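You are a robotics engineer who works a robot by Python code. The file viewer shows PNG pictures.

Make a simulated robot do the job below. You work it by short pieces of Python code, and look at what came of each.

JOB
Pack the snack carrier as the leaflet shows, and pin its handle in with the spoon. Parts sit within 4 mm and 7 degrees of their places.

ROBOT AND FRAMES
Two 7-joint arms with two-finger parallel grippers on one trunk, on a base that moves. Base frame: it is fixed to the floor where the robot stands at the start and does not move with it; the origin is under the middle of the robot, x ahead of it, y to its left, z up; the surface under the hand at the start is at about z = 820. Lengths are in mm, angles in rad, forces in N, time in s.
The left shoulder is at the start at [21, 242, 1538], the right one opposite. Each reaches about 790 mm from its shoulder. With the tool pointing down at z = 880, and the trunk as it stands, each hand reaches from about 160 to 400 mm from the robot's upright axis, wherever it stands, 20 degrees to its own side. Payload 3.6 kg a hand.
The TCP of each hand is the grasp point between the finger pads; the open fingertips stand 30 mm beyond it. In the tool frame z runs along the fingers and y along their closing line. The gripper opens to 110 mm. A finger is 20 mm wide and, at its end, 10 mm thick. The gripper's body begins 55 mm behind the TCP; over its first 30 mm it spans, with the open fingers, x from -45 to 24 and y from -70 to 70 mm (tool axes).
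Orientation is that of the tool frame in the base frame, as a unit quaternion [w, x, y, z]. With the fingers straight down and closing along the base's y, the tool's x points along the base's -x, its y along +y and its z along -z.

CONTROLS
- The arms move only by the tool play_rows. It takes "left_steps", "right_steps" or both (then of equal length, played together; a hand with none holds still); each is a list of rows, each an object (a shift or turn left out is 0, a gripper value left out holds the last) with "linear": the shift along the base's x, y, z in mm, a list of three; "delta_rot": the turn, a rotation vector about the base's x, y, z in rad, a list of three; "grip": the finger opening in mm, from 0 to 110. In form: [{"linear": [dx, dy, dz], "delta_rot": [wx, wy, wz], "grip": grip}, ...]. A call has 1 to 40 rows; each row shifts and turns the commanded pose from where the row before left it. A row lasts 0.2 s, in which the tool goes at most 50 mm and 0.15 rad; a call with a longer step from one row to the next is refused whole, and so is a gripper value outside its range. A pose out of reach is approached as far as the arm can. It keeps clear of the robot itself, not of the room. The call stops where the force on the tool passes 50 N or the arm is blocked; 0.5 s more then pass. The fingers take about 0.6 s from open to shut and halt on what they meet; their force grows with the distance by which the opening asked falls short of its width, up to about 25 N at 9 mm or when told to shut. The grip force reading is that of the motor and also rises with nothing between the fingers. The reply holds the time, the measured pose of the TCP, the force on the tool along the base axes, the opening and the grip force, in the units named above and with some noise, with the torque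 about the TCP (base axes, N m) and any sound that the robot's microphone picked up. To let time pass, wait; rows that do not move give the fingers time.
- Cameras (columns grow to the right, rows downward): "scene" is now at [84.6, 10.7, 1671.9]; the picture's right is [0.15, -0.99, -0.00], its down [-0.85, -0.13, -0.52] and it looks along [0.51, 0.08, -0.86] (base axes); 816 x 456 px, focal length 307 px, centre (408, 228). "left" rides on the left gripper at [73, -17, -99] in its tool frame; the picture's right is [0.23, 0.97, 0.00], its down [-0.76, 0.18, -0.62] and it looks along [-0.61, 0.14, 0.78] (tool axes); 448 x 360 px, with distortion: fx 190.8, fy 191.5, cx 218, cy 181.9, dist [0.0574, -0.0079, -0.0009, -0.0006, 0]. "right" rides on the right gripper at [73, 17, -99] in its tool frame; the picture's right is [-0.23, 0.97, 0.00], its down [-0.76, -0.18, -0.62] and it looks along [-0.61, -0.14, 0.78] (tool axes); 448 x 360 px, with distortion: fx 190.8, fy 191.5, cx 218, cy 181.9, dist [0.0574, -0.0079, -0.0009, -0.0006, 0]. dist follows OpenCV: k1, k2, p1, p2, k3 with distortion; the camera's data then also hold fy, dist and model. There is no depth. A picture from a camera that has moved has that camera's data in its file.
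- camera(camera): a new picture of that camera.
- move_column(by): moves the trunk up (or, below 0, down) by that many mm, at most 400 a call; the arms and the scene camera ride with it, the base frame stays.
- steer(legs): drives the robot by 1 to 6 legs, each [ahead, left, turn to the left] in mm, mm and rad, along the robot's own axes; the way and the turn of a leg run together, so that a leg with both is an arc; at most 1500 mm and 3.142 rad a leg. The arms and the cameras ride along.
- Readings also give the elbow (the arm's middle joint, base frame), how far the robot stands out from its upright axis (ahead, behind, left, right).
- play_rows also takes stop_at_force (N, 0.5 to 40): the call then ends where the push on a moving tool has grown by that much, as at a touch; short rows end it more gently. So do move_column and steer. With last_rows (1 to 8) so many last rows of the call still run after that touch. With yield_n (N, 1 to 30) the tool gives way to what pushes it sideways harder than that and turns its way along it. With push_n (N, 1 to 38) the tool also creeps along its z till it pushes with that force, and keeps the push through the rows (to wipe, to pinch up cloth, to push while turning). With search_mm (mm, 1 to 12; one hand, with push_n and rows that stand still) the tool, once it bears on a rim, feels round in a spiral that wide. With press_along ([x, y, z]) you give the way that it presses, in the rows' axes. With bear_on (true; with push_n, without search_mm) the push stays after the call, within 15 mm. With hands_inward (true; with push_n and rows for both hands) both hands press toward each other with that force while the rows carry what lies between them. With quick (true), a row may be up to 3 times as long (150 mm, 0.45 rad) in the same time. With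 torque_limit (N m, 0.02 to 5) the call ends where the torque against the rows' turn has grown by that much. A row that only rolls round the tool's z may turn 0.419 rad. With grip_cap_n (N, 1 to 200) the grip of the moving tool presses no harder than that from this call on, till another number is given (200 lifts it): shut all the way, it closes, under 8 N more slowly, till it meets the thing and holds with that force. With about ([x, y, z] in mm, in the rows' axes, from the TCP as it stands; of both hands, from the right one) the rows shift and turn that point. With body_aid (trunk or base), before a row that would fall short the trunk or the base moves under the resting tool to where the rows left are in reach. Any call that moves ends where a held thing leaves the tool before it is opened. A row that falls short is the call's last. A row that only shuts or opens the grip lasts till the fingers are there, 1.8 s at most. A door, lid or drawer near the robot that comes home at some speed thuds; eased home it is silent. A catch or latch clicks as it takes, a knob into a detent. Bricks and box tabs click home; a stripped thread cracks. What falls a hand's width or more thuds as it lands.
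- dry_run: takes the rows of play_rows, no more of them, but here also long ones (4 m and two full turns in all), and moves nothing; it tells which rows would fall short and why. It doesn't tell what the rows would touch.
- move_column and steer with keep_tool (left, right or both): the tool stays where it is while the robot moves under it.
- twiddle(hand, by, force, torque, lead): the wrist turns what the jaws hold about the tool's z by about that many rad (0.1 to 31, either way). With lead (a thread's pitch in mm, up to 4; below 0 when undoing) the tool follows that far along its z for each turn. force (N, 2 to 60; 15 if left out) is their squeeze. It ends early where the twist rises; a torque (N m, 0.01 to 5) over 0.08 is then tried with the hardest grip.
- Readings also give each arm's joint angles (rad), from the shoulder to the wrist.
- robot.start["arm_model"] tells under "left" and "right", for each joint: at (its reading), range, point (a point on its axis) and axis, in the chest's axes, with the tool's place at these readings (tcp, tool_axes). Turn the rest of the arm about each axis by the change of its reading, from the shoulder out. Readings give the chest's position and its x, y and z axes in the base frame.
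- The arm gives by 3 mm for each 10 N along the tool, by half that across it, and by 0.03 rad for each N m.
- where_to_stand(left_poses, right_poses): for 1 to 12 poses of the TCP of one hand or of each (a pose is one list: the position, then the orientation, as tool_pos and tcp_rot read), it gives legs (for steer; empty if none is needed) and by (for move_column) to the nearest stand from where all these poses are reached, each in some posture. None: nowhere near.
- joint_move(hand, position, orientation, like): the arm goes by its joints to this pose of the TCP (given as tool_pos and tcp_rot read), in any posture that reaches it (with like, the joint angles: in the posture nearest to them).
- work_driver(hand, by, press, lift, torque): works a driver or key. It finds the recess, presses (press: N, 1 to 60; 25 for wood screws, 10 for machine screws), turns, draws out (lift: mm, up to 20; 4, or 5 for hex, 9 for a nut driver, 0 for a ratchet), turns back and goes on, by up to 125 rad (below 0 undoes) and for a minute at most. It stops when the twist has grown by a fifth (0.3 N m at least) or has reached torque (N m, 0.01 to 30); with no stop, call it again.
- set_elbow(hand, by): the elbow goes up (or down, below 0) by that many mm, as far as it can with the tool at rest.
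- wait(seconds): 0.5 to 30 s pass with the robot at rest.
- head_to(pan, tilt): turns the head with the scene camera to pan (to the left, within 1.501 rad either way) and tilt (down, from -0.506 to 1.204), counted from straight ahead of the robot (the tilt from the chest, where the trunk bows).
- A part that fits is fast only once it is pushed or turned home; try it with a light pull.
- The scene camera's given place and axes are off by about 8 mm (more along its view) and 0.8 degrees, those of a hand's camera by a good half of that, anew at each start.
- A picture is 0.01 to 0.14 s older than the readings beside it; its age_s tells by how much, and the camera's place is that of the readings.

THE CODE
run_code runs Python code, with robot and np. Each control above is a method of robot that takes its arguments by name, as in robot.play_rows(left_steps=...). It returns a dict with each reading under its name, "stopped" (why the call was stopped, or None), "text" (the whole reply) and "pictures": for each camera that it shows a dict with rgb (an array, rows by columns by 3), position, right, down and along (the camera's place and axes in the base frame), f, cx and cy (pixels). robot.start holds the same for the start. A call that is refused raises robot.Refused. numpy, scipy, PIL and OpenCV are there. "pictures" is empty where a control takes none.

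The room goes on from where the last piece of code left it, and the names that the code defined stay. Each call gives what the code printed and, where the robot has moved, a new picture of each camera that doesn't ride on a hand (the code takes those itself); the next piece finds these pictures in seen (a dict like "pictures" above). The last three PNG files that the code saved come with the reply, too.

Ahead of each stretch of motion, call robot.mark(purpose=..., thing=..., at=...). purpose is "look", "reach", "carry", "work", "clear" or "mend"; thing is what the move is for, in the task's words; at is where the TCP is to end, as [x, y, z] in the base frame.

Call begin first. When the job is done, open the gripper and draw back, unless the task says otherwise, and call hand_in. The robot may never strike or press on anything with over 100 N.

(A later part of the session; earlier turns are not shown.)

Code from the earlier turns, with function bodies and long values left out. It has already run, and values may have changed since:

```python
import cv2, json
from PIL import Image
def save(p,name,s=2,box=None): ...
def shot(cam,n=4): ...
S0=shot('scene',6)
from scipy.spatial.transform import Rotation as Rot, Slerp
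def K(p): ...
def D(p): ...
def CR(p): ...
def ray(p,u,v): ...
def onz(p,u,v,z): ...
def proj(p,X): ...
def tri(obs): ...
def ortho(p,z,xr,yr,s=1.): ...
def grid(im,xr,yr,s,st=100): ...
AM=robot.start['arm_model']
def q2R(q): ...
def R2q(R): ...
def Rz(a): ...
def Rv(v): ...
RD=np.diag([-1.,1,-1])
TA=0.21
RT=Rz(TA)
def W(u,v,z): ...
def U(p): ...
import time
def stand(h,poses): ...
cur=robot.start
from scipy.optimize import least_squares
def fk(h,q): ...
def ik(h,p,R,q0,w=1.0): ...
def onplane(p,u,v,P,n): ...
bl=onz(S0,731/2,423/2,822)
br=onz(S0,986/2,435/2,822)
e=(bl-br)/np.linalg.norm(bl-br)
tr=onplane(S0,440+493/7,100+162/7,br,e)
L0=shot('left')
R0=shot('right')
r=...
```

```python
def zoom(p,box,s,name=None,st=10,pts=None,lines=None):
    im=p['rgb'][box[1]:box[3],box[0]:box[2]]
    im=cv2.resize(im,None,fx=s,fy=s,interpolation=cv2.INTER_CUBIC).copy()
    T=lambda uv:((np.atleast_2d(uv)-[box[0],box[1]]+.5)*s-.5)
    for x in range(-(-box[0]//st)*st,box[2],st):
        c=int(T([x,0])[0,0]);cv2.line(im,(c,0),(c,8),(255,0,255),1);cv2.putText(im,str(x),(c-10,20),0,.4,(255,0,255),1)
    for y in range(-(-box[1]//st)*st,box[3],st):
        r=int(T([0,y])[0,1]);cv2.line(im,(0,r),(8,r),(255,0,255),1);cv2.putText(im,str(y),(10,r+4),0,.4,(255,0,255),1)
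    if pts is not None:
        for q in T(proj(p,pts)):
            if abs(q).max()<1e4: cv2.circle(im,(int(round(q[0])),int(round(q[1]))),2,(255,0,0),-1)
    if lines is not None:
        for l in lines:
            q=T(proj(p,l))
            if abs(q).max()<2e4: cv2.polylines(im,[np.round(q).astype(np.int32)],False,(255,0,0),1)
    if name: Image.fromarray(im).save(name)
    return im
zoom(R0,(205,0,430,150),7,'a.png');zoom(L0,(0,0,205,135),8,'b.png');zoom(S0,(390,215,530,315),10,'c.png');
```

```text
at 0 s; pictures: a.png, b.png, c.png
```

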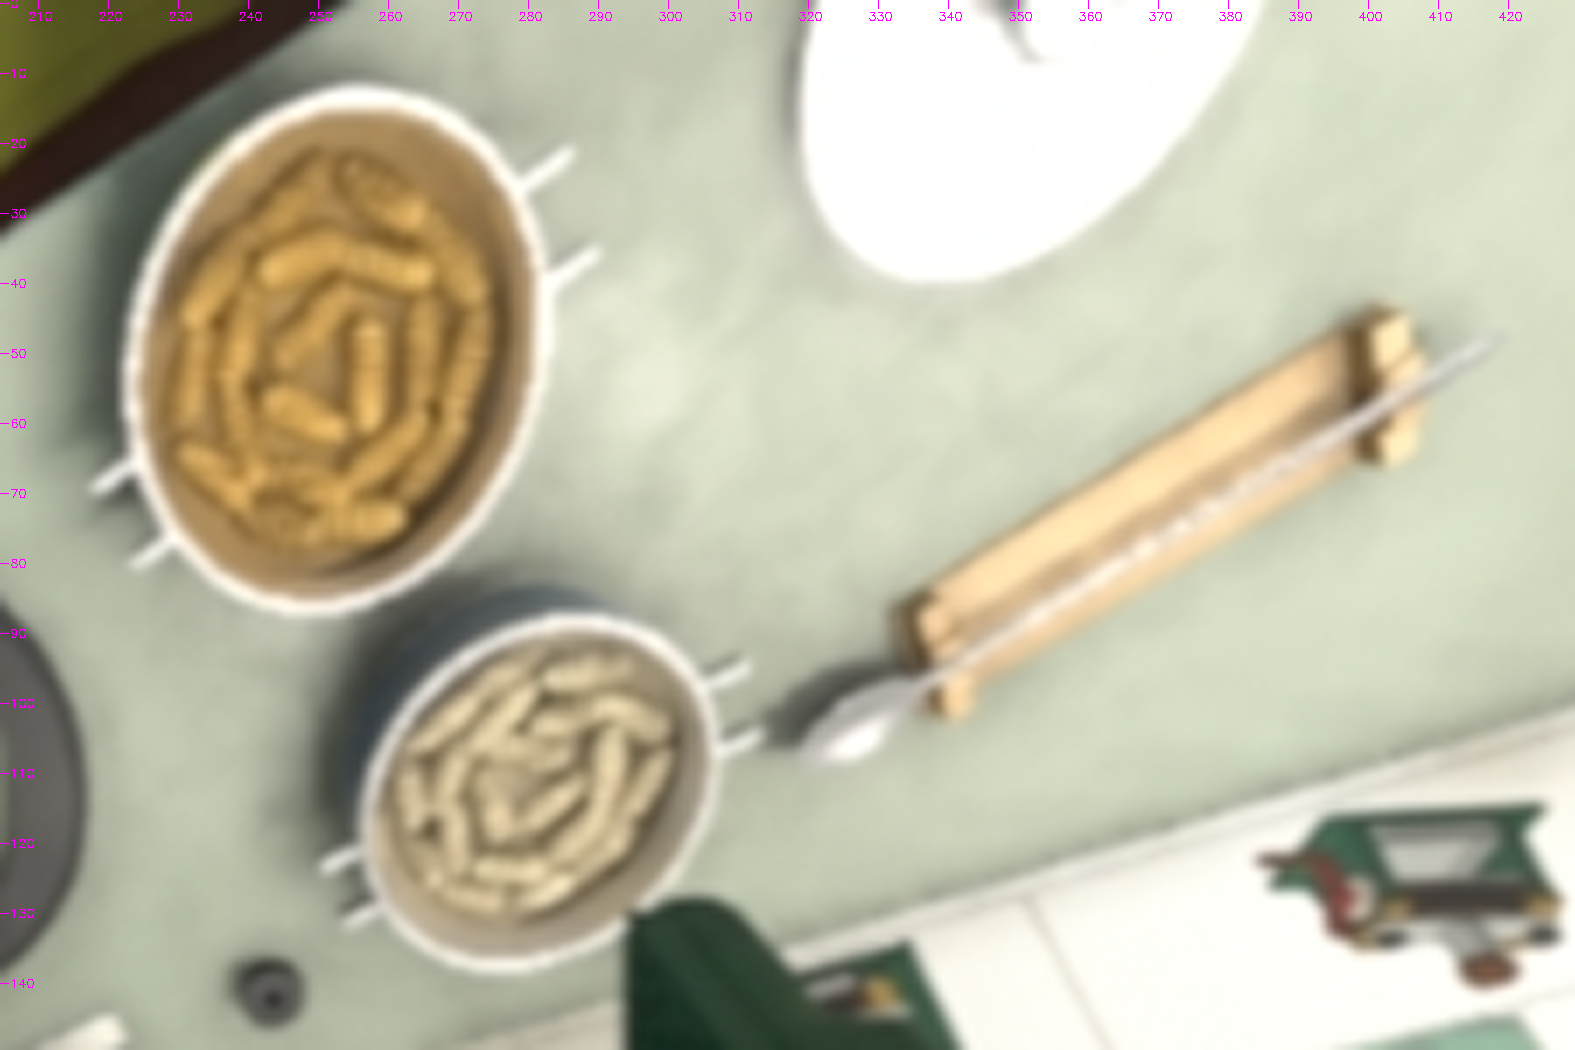

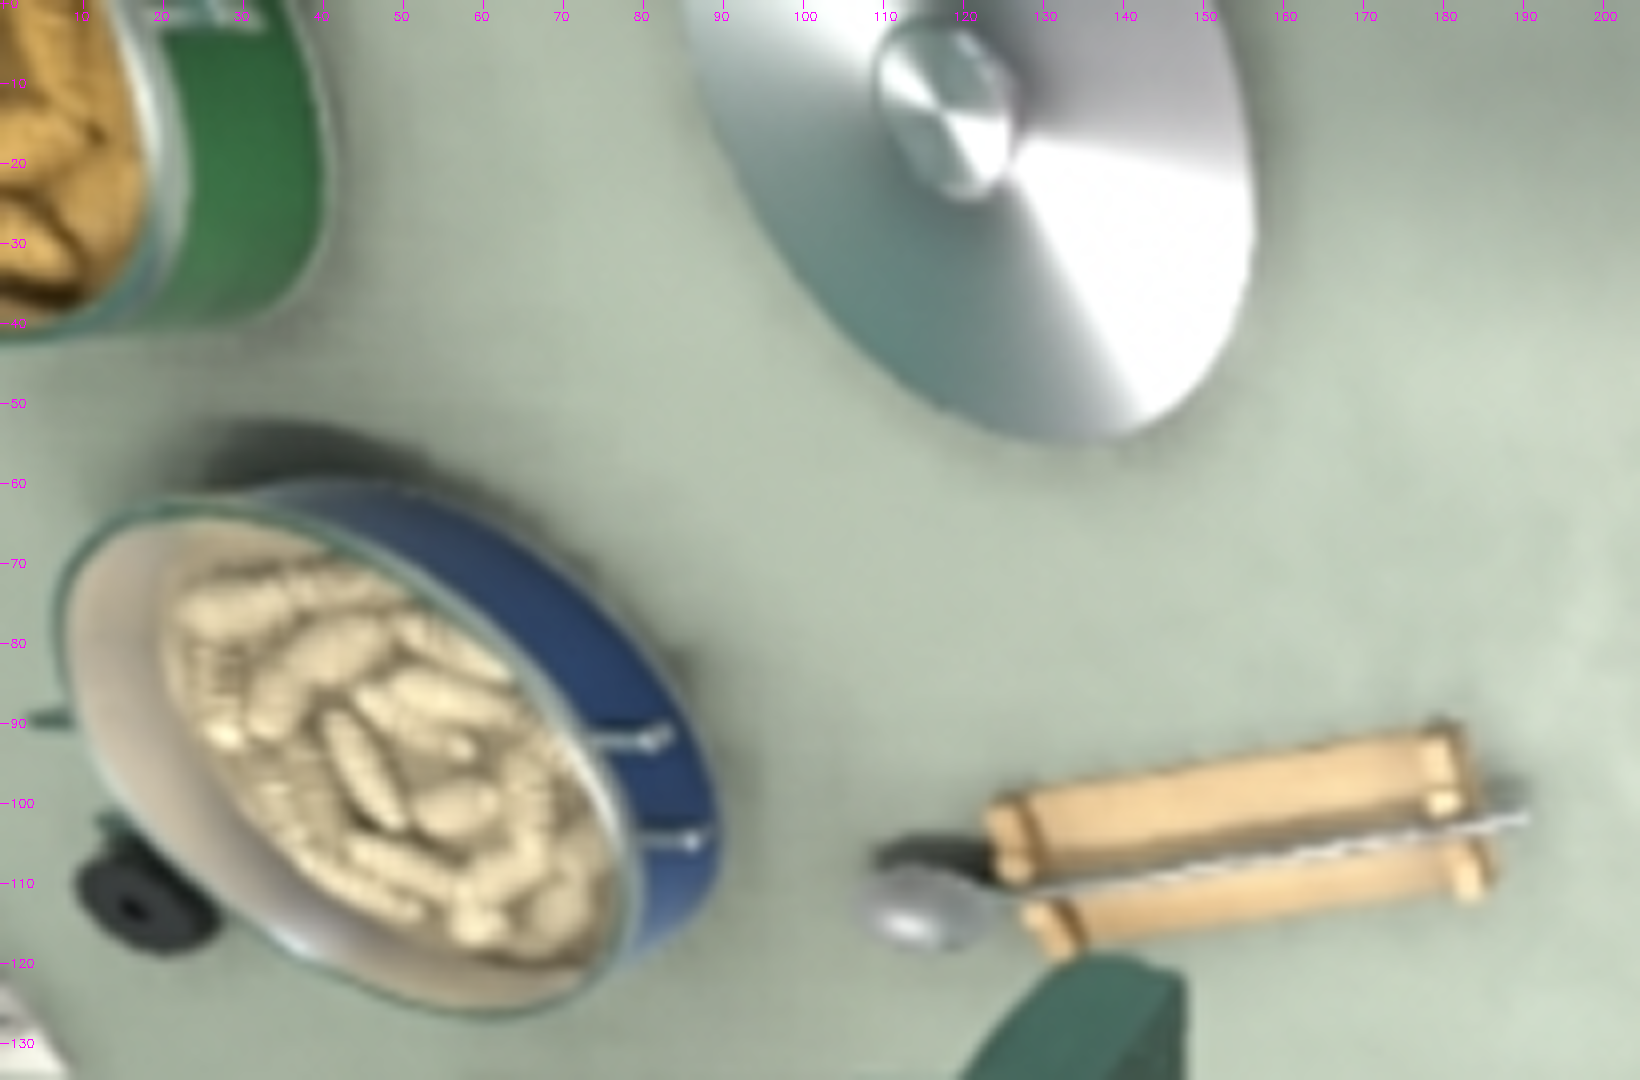

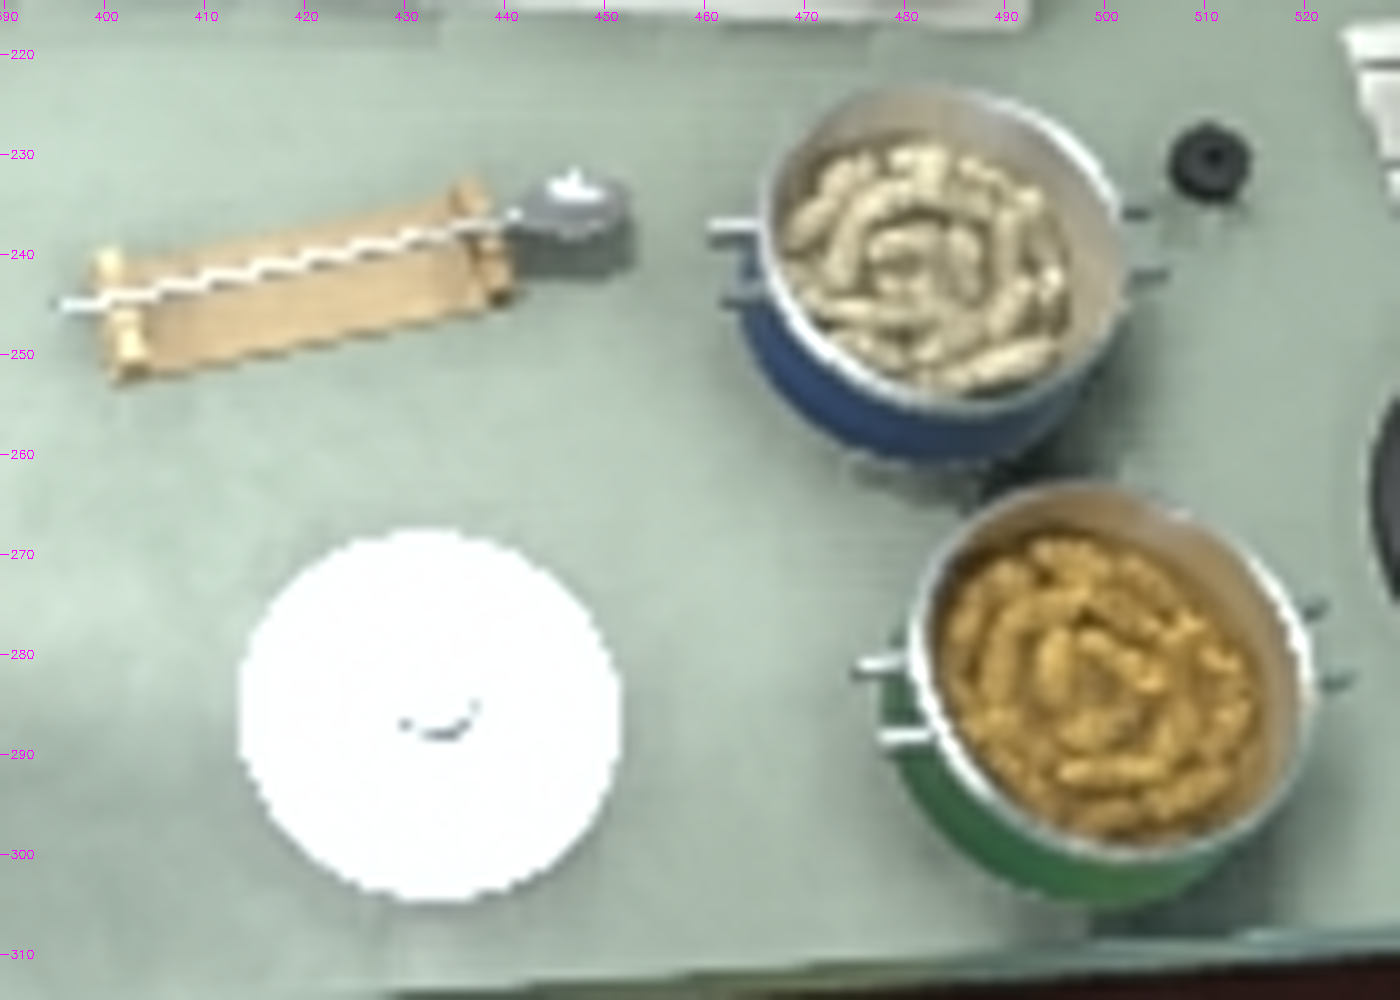

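```python
PIC={'S0':('scene',S0),'L0':('left',L0),'R0':('right',R0)}
COR={c:np.zeros(6) for c in('scene','left','right')}
def cor(p,c):
    q=dict(p);R=CR(p);Uu,_,Vt=np.linalg.svd(R);R=Uu@Vt
    q['position']=np.array(p['position'])+R@c[:3];R=R@Rv(c[3:]);q['right'],q['down'],q['along']=R.T;return q
def P(n): return cor(PIC[n][1],COR[PIC[n][0]])
OBS={}
def add(pic,org,s,**kw):
    for k,(X,Y) in kw.items(): OBS.setdefault(k,{})[pic]=(org[0]+(X+.5)/s-.5,org[1]+(Y+.5)/s-.5)
add('R0',(205,0),7,gLn=(572,152),gLf=(596,254),gRn=(94,488),gRf=(134,565),bLn=(748,666),bLf=(761,733),bRn=(324,868),bRf=(346,922),tip=(1499,340),k1=(273,998))
add('L0',(0,0),8,bLn=(665,738),bLf=(697,840),bRn=(31,720),bRf=(98,822),tip=(1527,818),k1=(133,909),gLf=(262,26))
add('S0',(390,215),10,gLn=(880,738),gLf=(857,668),gRn=(1350,682),gRf=(1326,610),bLn=(722,298),bLf=(708,228),bRn=(1166,275),bRf=(1150,212),tip=(60,305),k1=(1214,157))
add('S0',(440,100),7,k2=(530,722),corner=(1490,1390),brass=(724,548),fr=(522,482))
add('R0',(0,0),3,k2=(731,526),corner=(220,354),brass=(685,630),fr=(758,628),srbr=(800,453))
add('S0',(0,0),2,gear=(652,509),crank=(620,579),srbr=(986,435),srbl=(731,423))
add('L0',(0,0),3,gear=(884,288),crank=(1004,67),k2=(86,467),srbr=(177,412),srbl=(696,473))
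ZP={'corner':(820,3),'fr':(825,3),'srbr':(823,3),'srbl':(823,3)}
PT={}
def BA(verbose=True):
    names=[k for k in OBS if len(OBS[k])>1]
    X0=np.array([tri([(P(n),*uv) for n,uv in OBS[k].items()])[0] for k in names])
    cams=list(COR);sig={'scene':np.r_[5,5,8,.01,.01,.01],'left':np.r_[3,3,4,.006,.006,.006],'right':np.r_[3,3,4,.006,.006,.006]}
    byp={}
    for i,k in enumerate(names):
        for n,uv in OBS[k].items(): byp.setdefault(n,[]).append((i,uv))
    def f(x):
        C={c:x[6*i:6*i+6]*sig[c] for i,c in enumerate(cams)};X=x[18:].reshape(-1,3);r=[x[:18]]
        for n,l in byp.items():
            r.append(((proj(cor(PIC[n][1],C[PIC[n][0]]),X[[i for i,_ in l]])-np.array([uv for _,uv in l]))/.4).ravel())
        r.append([(X[names.index(k),2]-z)/s for k,(z,s) in ZP.items() if k in names])
        return np.concatenate(r)
    s=least_squares(f,np.r_[np.concatenate([COR[c]/sig[c] for c in cams]),X0.ravel()],loss='soft_l1',f_scale=1.5)
    for i,c in enumerate(cams): COR[c]=s.x[6*i:6*i+6]*sig[c]
    for k,X in zip(names,s.x[18:].reshape(-1,3)):
        PT[k]=X
        if verbose: print(k,U(X).round(1),{n:round(float(np.linalg.norm(proj(P(n),X)[0]-uv)),1) for n,uv in OBS[k].items()})
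    print(COR)
BA()
for t in'gb':
    c=np.mean([PT[t+k] for k in('Ln','Lf','Rn','Rf')],0);print(t,U(c),np.linalg.norm(PT[t+'Ln']-PT[t+'Lf']),np.linalg.norm(PT[t+'Rn']-PT[t+'Rf']),np.linalg.norm(PT[t+'Ln']-PT[t+'Rn']))
z=c[2]
Image.fromarray(grid(ortho(P('R0'),z+3,(350,630),(-290,-60),4),(350,630),(-290,-60),4,50)).save('a.png')
Image.fromarray(np.vstack([grid(ortho(P(n),PT['tip'][2],(490,600),(-80,130),5),(490,600),(-80,130),5,50) for n in('L0','R0')])).save('b.png')
```

```text
gLn [ 363.8 -217.3  861.4] {'R0': 0.0, 'S0': 0.1}
gLf [ 387.1 -214.1  853.8] {'R0': 0.2, 'L0': 0.1, 'S0': 0.7}
gRn [ 375.8 -353.2  856. ] {'R0': 0.0, 'S0': 0.0}
gRf [ 397.7 -350.9  857. ] {'R0': 0.2, 'S0': 0.3}
bLn [ 504.5 -193.2  857. ] {'R0': 0.4, 'L0': 0.2, 'S0': 0.2}
bLf [ 526.  -192.9  860.4] {'R0': 0.1, 'L0': 0.1, 'S0': 0.4}
bRn [ 506.6 -329.4  859.4] {'R0': 0.3, 'L0': 0.2, 'S0': 0.8}
bRf [ 528.2 -328.8  859.8] {'R0': 0.1, 'L0': 0.3, 'S0': 0.8}
tip [520.1   5.2 837.2] {'R0': 0.2, 'L0': 0.0, 'S0': 0.4}
k1 [ 560.3 -363.9  830.1] {'R0': 0.2, 'L0': 0.1, 'S0': 0.3}
k2 [ 665.7 -403.3  827.2] {'S0': 0.7, 'R0': 0.4, 'L0': 0.1}
corner [ 325.2 -722.9  820.3] {'S0': 0.1, 'R0': 0.1}
brass [ 706.9 -477.6  905.5] {'S0': 0.1, 'R0': 0.1}
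fr [ 818.1 -430.1  827.5] {'S0': 0.7, 'R0': 0.6}
srbr [ 618.3 -316.3  818.8] {'R0': 0.1, 'S0': 0.7, 'L0': 0.5}
gear [508.1 221.7 822.6] {'S0': 0.6, 'L0': 0.4}
crank [395.  253.7 828.4] {'S0': 0.2, 'L0': 0.1}
srbl [659.3 101.7 823.1] {'S0': 0.2, 'L0': 0.2}
{'scene': array([ 0.444, -3.652, -2.184, -0.01 , -0.003, -0.015]), 'left': array([-1.196,  0.599,  2.336, -0.002,  0.   , -0.003]), 'right': array([ 0.328, -1.989, -3.43 , -0.001,  0.001,  0.005])}
g [ 381.097 -283.873  857.055] 24.681524944103217 22.02002205111039 136.531373569136
b [ 516.33  -261.049  859.129] 21.690601222625933 21.583610848054185 136.22337440407355
at 0 s; pictures: a.png, b.png
```

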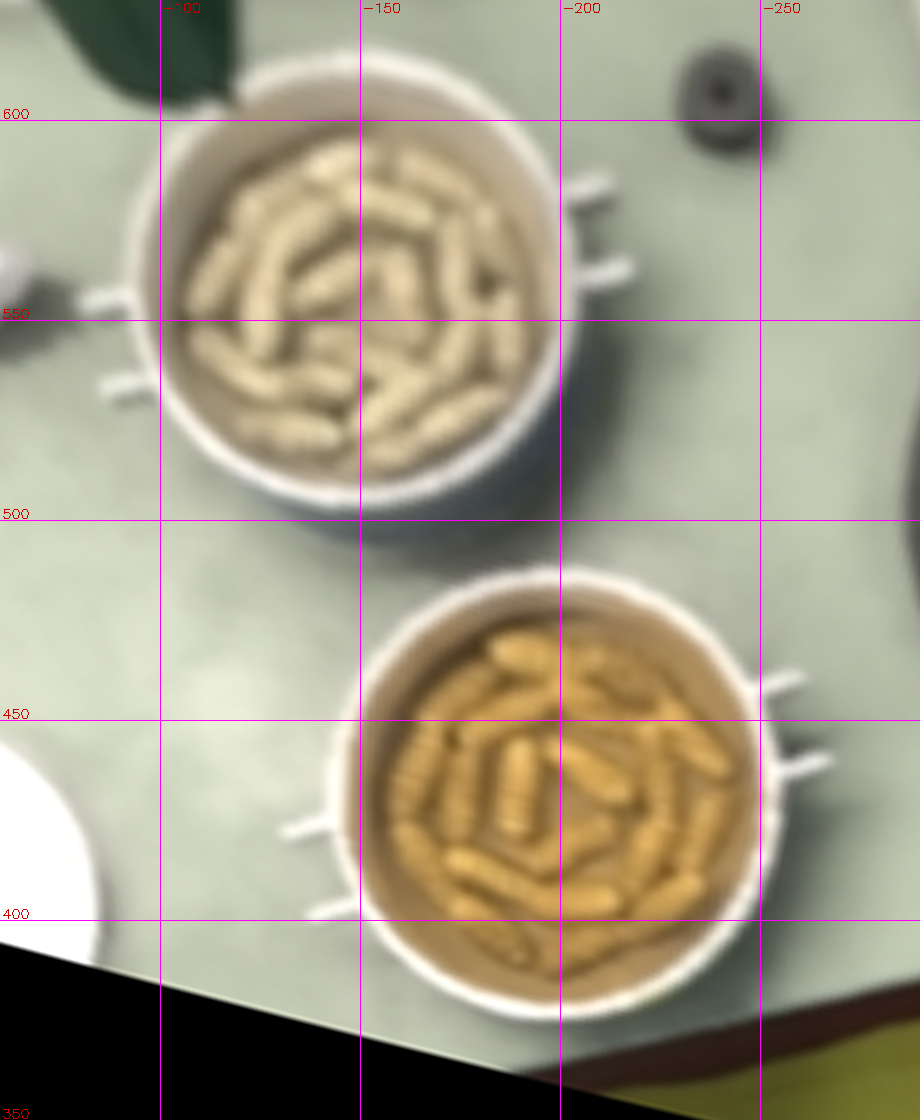

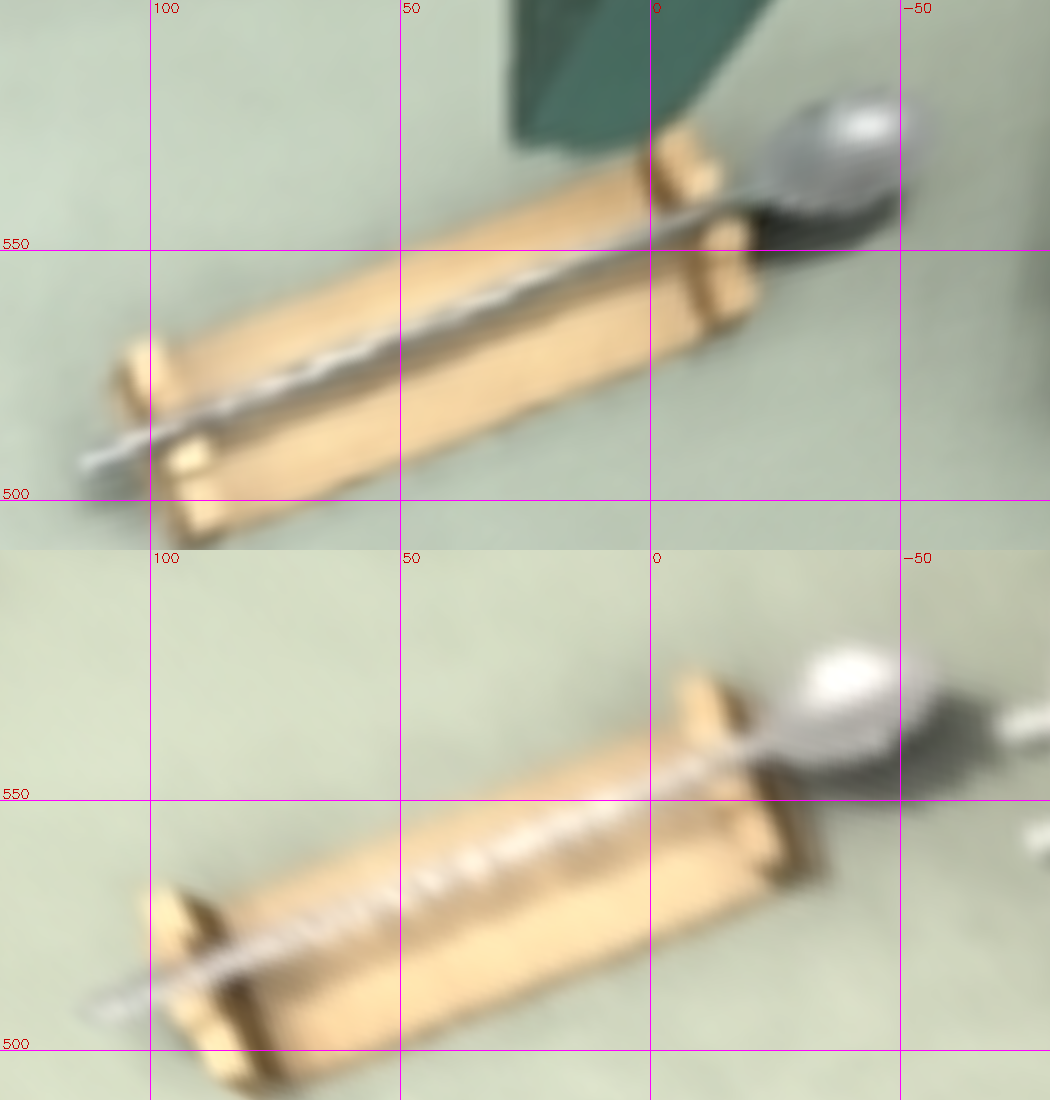

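```python
from scipy.interpolate import PchipInterpolator
def state(n=3):
    global cur
    rs=[robot.camera(camera='right') for i in range(n)]
    if 'right_tool_pos' in rs[0]:
        cur=dict(rs[-1])
        for k in('left_tool_pos','right_tool_pos','robot x, y, heading','chest position','right_contact_force','right_wrist_torque'): cur[k]=np.mean([r[k] for r in rs],0)
    return cur
print(robot.camera(camera='right')['text'])
def pose(h): return np.array(cur[h+'_tool_pos'],float),q2R(cur[h+'_tcp_rot'])
def mkrows(p0,R0_,wps,vmax=42,wmax=.13,grip=None,blend=25,ramp=2):
    # wps: [(pos,R)], corners rounded, eased at both ends
    ps=[np.array(p0,float)];Rs=[R0_]
    for p,R in wps: ps.append(np.array(p,float));Rs.append(Rs[-1] if R is None else R)
    T=[0]
    for i in range(1,len(ps)): T.append(T[-1]+max(np.linalg.norm(ps[i]-ps[i-1])/vmax,Rot.from_matrix(Rs[i]@Rs[i-1].T).magnitude()/wmax,1e-3))
    T=np.array(T);ps=np.array(ps);sl=Slerp(T,Rot.from_matrix(Rs))
    n=1
    while True:
        w=np.minimum(1,np.minimum(np.arange(1,n+1),np.arange(n,0,-1))/(ramp+1))
        if w.sum()>=T[-1]: break
        n+=1
    t=np.r_[0,np.cumsum(w)/w.sum()*T[-1]];t[-1]=T[-1]
    pp=[]
    for x in t:
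        b=min(blend/vmax,x,T[-1]-x);xs=x+np.linspace(-b,b,9)
        pp.append([np.interp(xs,T,ps[:,k]).mean() for k in range(3)])
    pp=np.array(pp);RR=sl(np.clip(t,0,T[-1]))
    rows=[dict(linear=(pp[i+1]-pp[i]).tolist(),delta_rot=(RR[i+1]*RR[i].inv()).as_rotvec().tolist()) for i in range(n)]
    if grip is not None: rows[0]['grip']=float(grip)
    return rows
def show(r,h='right'):
    global cur
    cur=r;p,R=pose(h)
    print('stop',r['stopped'],'t',r['time_s'],'| tcp(uv)',U(p).round(1),'rot',Rot.from_matrix(RT.T@R@RD.T).as_rotvec().round(3),'F',U(r[h+'_contact_force']).round(1),'M',U(r[h+'_wrist_torque']).round(2),'w',r[h+'_width'],r[h+'_finger_force'],'\n q',r[h+'_joint angles'],'elbow',U(r[h+'_elbow']).round())
    known=('time_s','left_','right_','trunk','robot x','stands','chest','head')
    for l in r['text'].split('\n'):
        if not l.startswith(known) or 'mean' in l: print('  >',l)
def go(wps,h='right',dry=False,opts={},tail=[],**kw):
    rows=mkrows(*pose(h),wps,**kw)+tail
    if dry: r=robot.dry_run(**{h+'_steps':rows});print(len(rows),r['text']);return r
    r=robot.play_rows(**{h+'_steps':rows},**opts);show(r,h);return r
park=[([330,330,1175],Rz(-.6)@RD),([150,430,1120],Rz(-1.4)@RD)]
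go(park,'left',dry=True)
q=np.array(cur['left_joint angles']);ch=np.array(cur['chest position'])
for p,R in park:
    q,e=ik('left',np.array(p)-ch,R,q);print(q,e,fk('left',q)[2][3]+ch)
```

```text
taken
14 every row is in reach
[ 0.055  0.48  -0.032  2.035  1.701 -2.715  0.822] 0.006933881839568921 [  64.703  385.    1263.002]
[-0.653  0.374  0.518  2.208  1.311 -2.104 -0.836] 0.02100872287065383 [-132.738  369.246 1296.312]
at 0 s; pictures: scene
```

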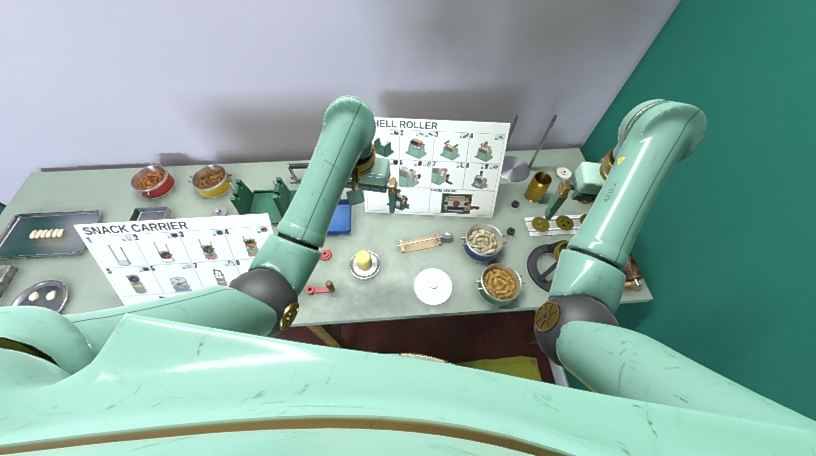

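```python
park=[([130,400,1070],Rz(-1.4)@RD)]
r=go(park,'left',dry=True)
if 'every row' in r['text']:
    robot.mark(purpose='clear',thing='idle left hand, away from the leaflet and the bench',at=[130,400,1070])
    go(park,'left')
    def snap(n,cam,k=4):
        PIC[n]=(cam,shot(cam,k));return P(n)
    snap('S1','scene');snap('L1','left')
    save(P('S1'),'a.png',2);save(P('L1'),'b.png',3)
```

```text
13 every row is in reach
stop None t 3.1 | tcp(uv) [ 210.5  363.8 1070.6] rot [ 0.006 -0.003 -1.609] F [0.4 0.5 0.6] M [ 0.03 -0.02 -0.03] w 110.1 0.1 
 q [-0.843, 0.661, 0.211, 2.145, 1.066, -1.553, -0.742] elbow [ -49.  457. 1358.]
  > left joints allow a turn about the tool's z of: [2.793, -2.793]
at 3 s; pictures: scene, a.png, b.png
```

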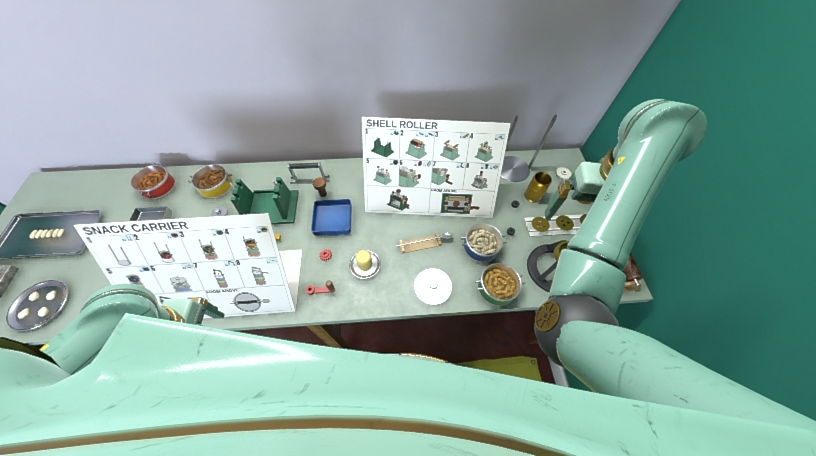

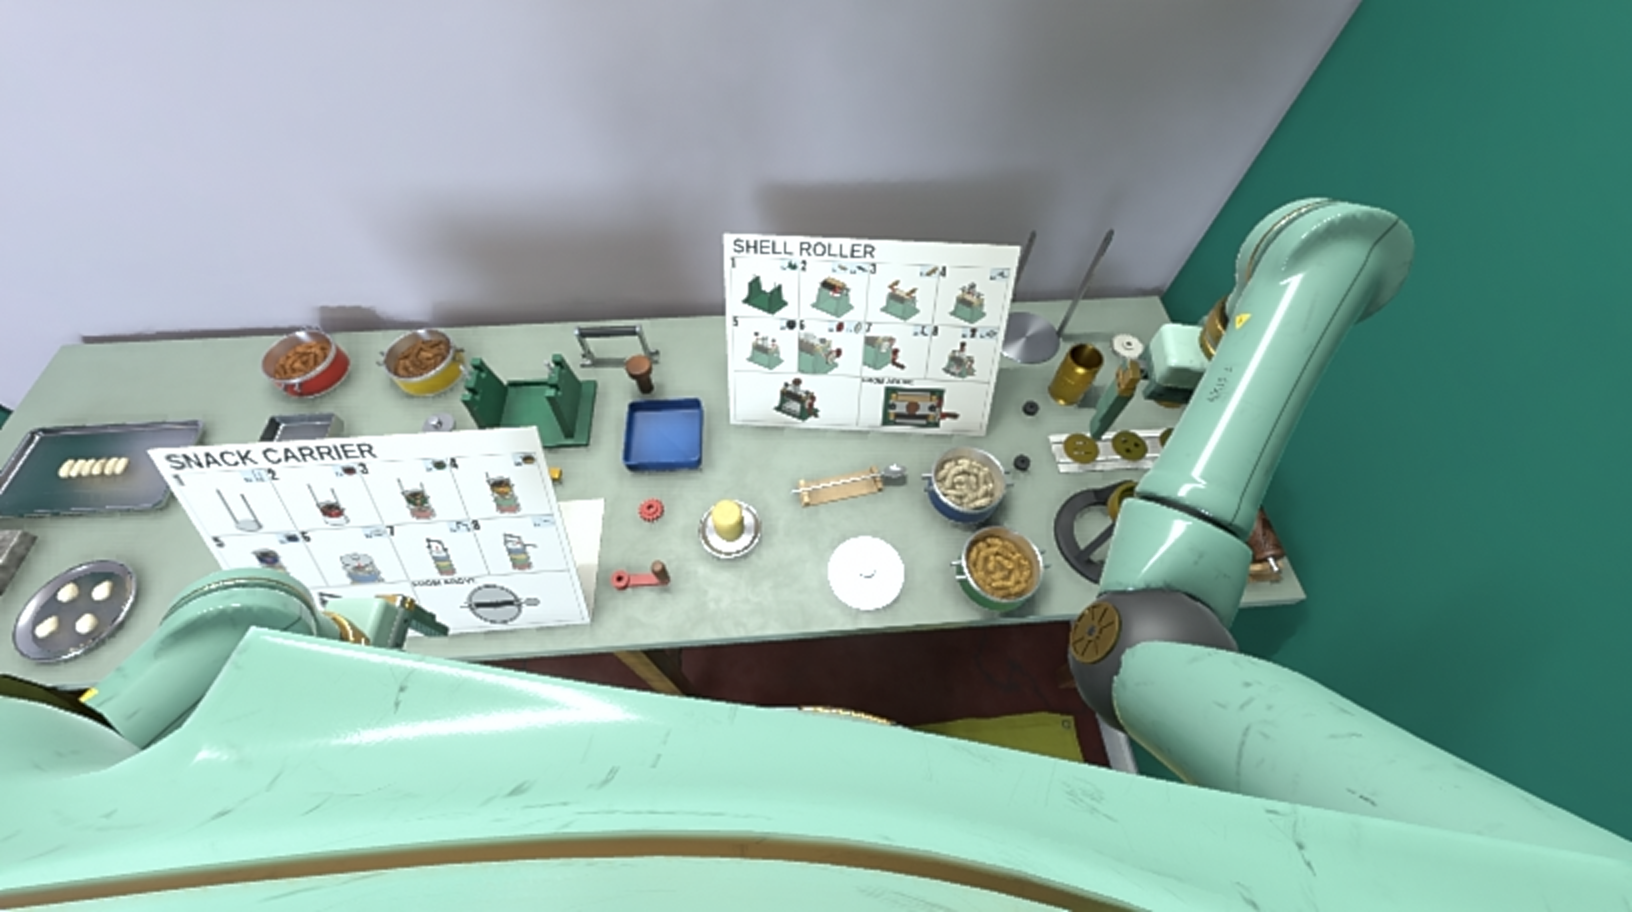

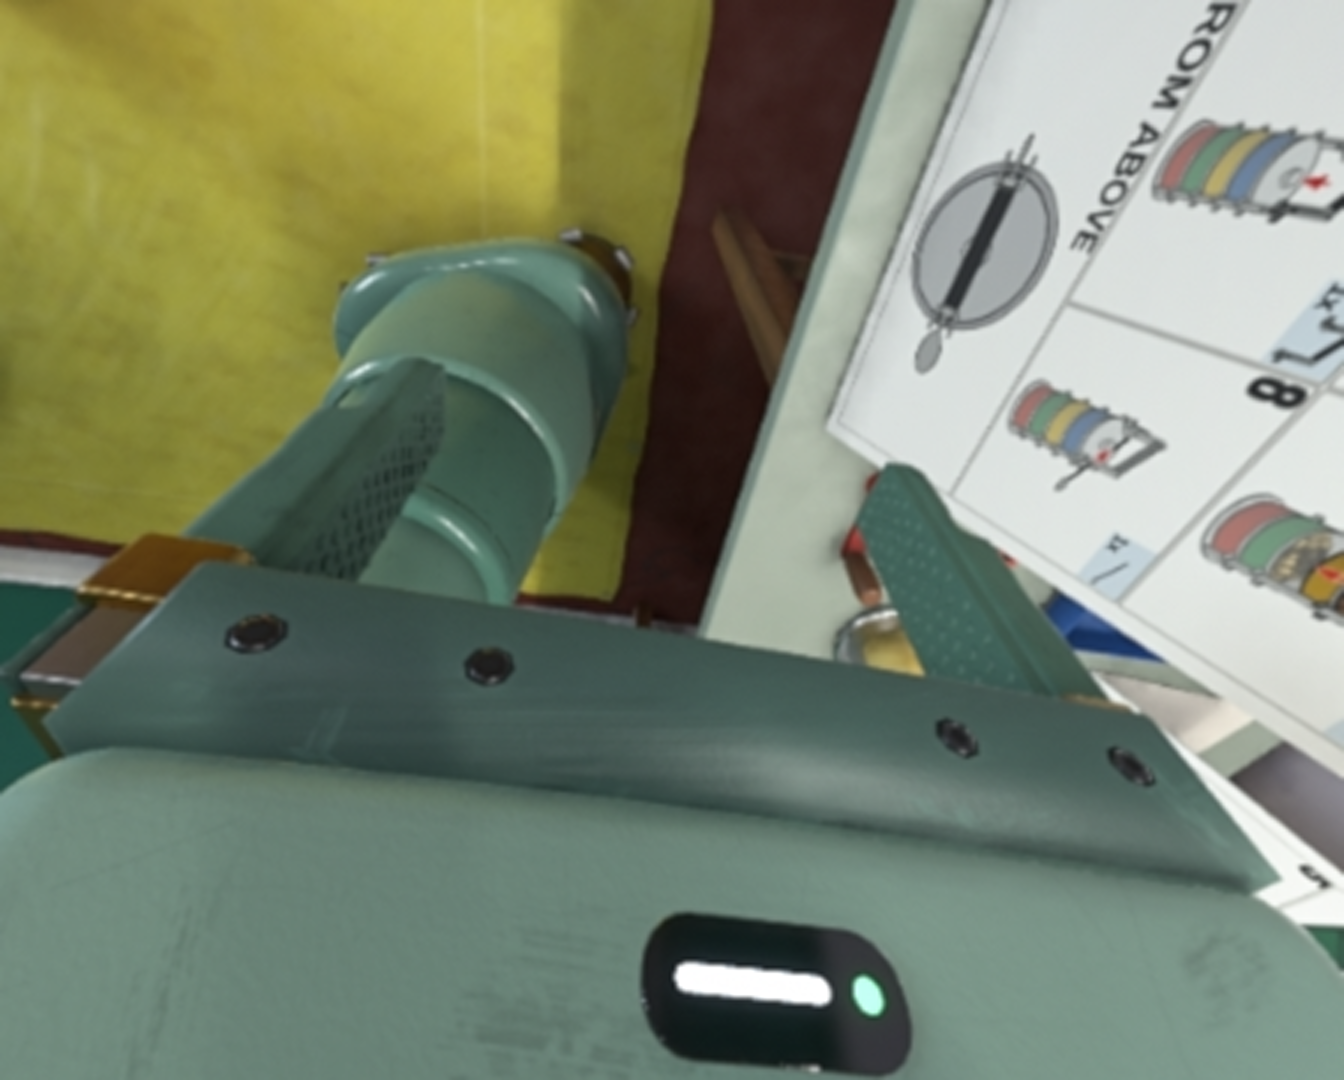

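```python
S1=P('S1');L1=P('L1')
cbr=onz(S1,590/2,622/2,824);print(U(cbr),U(onz(L1,826/3,428/3,824)))
ev=W(0,1,0);ctr=onplane(S1,537/2,426/2,cbr,ev);print(U(ctr))
def rect(p,O,ex,ey,w,h,s):
    a,b=np.meshgrid(np.arange(0,w,1/s),np.arange(0,h,1/s));X=O+a.ravel()[:,None]*ex+b.ravel()[:,None]*ey
    uv=proj(p,X).astype(np.float32);return cv2.remap(p['rgb'],uv[:,0].reshape(a.shape),uv[:,1].reshape(a.shape),cv2.INTER_CUBIC)
ed=(cbr-ctr)/np.linalg.norm(cbr-ctr)
Image.fromarray(rect(L1,ctr+240*ev+60*ed,-ev,ed,250,245,5)).save('a.png')
def circ(c,r,n=60): 
    a=np.linspace(0,2*np.pi,n+1);return np.array(c,float)+np.c_[r*np.cos(a),r*np.sin(a),0*a]
zoom(L1,(90,50,290,220),7,'b.png',lines=[circ([0,0,820],100),circ([0,0,600],100),circ([0,0,0],280),[[0,0,0],[0,0,820]]])
print('leg',U(onz(L1,716/3,222/3,0)),'wheel',onz(L1,632/3,262/3,60),onz(L1,570/3,232/3,60),'right leg',U(onz(L1,643/3,610/3,0)),'skirting',U(onz(L1,30/3,547/3,0)))
zoom(S1,(270,145,350,205),14,'c.png');
```

```text
[335.701 289.576 824.   ] [342.611 284.023 824.   ]
[ 488.38   289.576 1085.669]
leg [347.741 261.022   0.   ] wheel [167.525 223.632  60.   ] [ 53.734 224.577  60.   ] right leg [ 392.449 -719.109    0.   ] skirting [-1136.541  -775.396     0.   ]
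at 3 s; pictures: a.png, b.png, c.png
```

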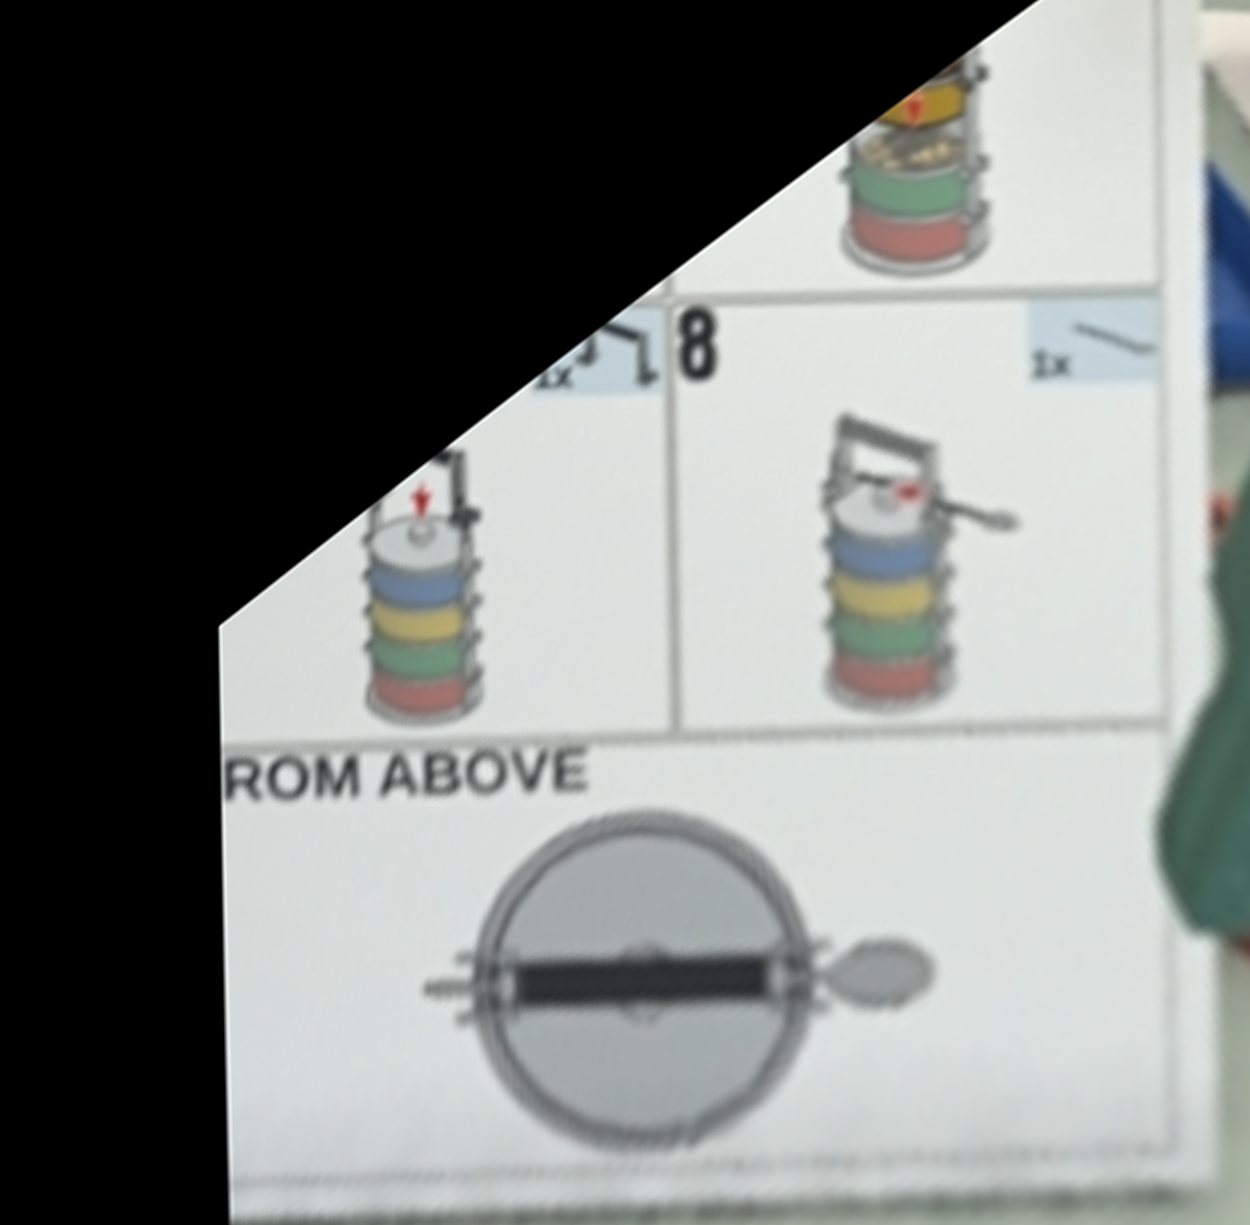

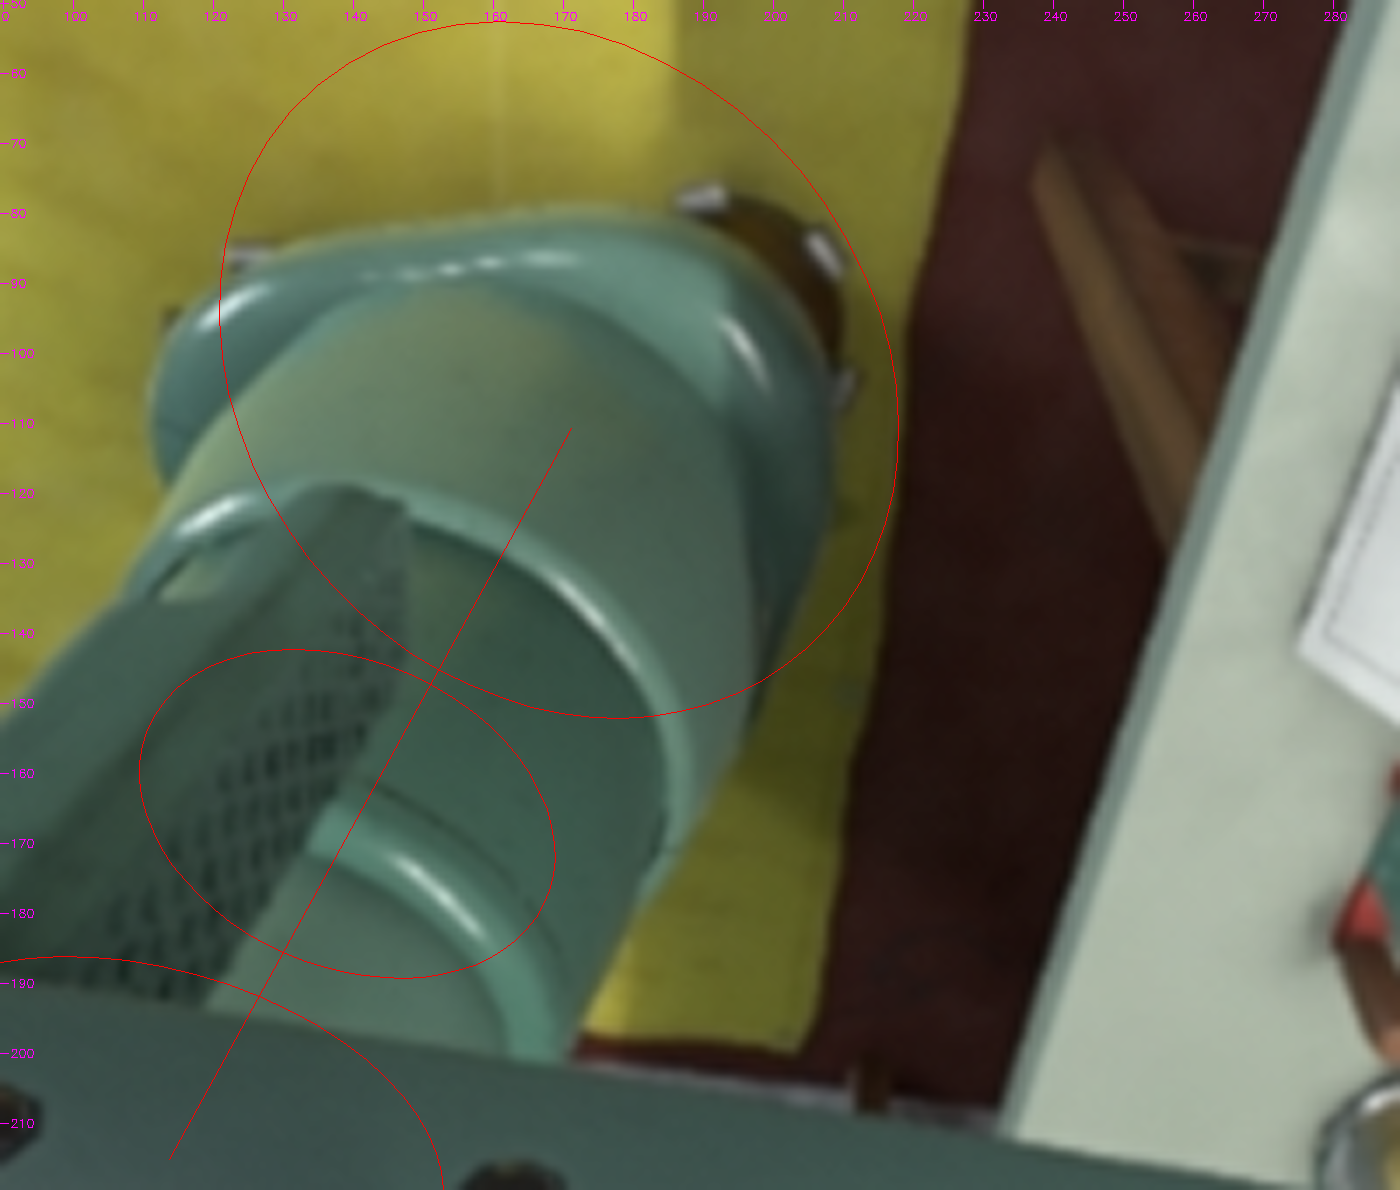

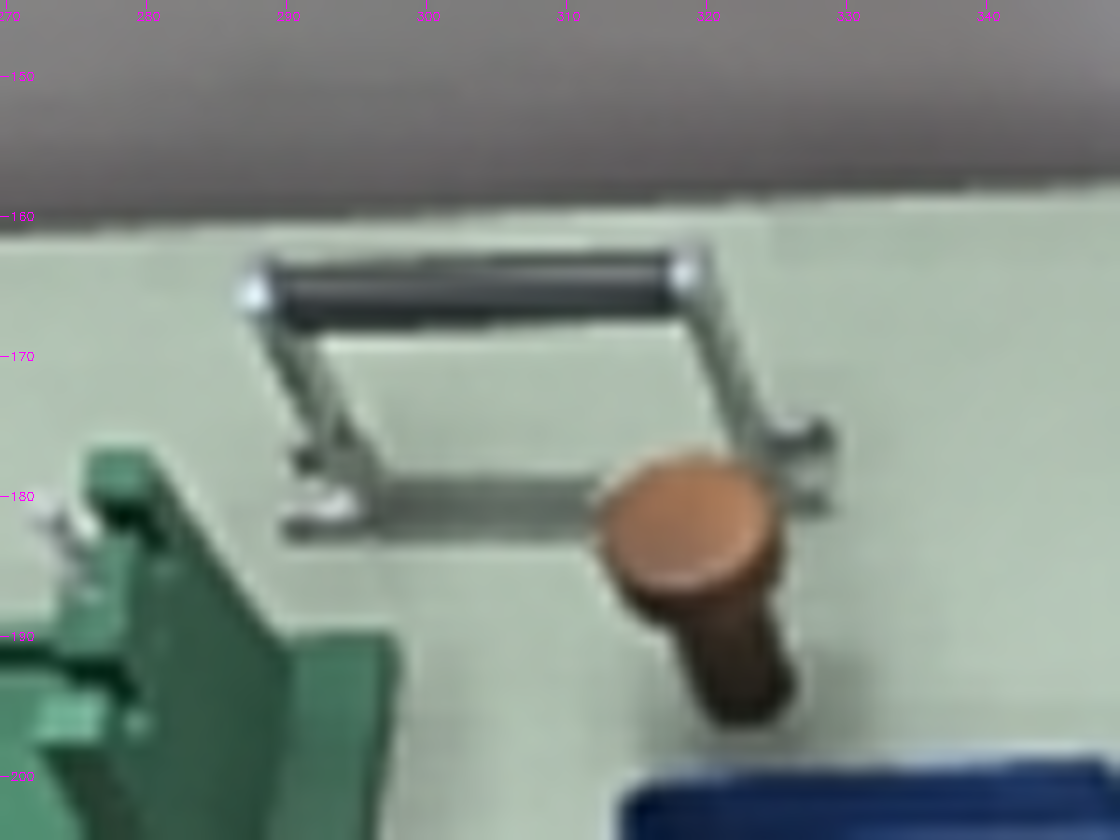

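```python
def base():
    x,y,a=cur['robot x, y, heading'];c=np.array(cur['chest position']);ax=np.array(cur['chest axes'][0])
    return np.r_[U([x,y,0])[:2],a-TA],np.r_[U(c),np.arctan2(ax[1],ax[0])-TA]
def legs_to(pts):
    b=base()[1][[0,1,3]];L=[]
    for p in pts:
        p=np.array(p,float);th=p[2]-b[2];d=Rz(-b[2])[:2,:2]@(p[:2]-b[:2])
        if abs(th)>1e-4:
            V=np.array([[np.sin(th),-(1-np.cos(th))],[1-np.cos(th),np.sin(th)]])/th;d=np.linalg.solve(V,d)
        L.append([float(d[0]),float(d[1]),float(th)]);b=p
    return L
def tcp_after(p):
    b=base()[1];t=U(pose('right')[0]);d=Rz(p[2]-b[3])@(t-[b[0],b[1],0]);return W(*(d+[p[0],p[1],0])).round().tolist()
def drive(pts,**kw):
    r=robot.steer(legs=legs_to(pts),**kw);show(r);print('base',base(),r['stands out']);return r
robot.mark(purpose='reach',thing='red tin',at=W(813,869,880).round().tolist())
drive([(0,520,0.05)])
snap('S2','scene');snap('L2','left');snap('R2','right')
save(P('S2'),'a.png',2);save(P('L2'),'b.png',2);save(P('R2'),'c.png',3)
```

```text
stop None t 8.4 | tcp(uv) [ 467.3  276.  1200. ] rot [ 0.002 -0.     0.043] F [-0.  -0.7 -0.1] M [-0.   -0.01  0.  ] w 110.0 0.1 
 q [0.501, -0.148, 0.255, 1.607, 1.602, 2.82, 1.592] elbow [ 205.  334. 1282.]
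base (array([  0.808, 532.429,   0.041]), array([   3.529,  528.884, 1539.9  ,    0.042])) [499.0, 285.0, 508.0, 343.0]
at 8 s; pictures: scene, a.png, b.png, c.png
```

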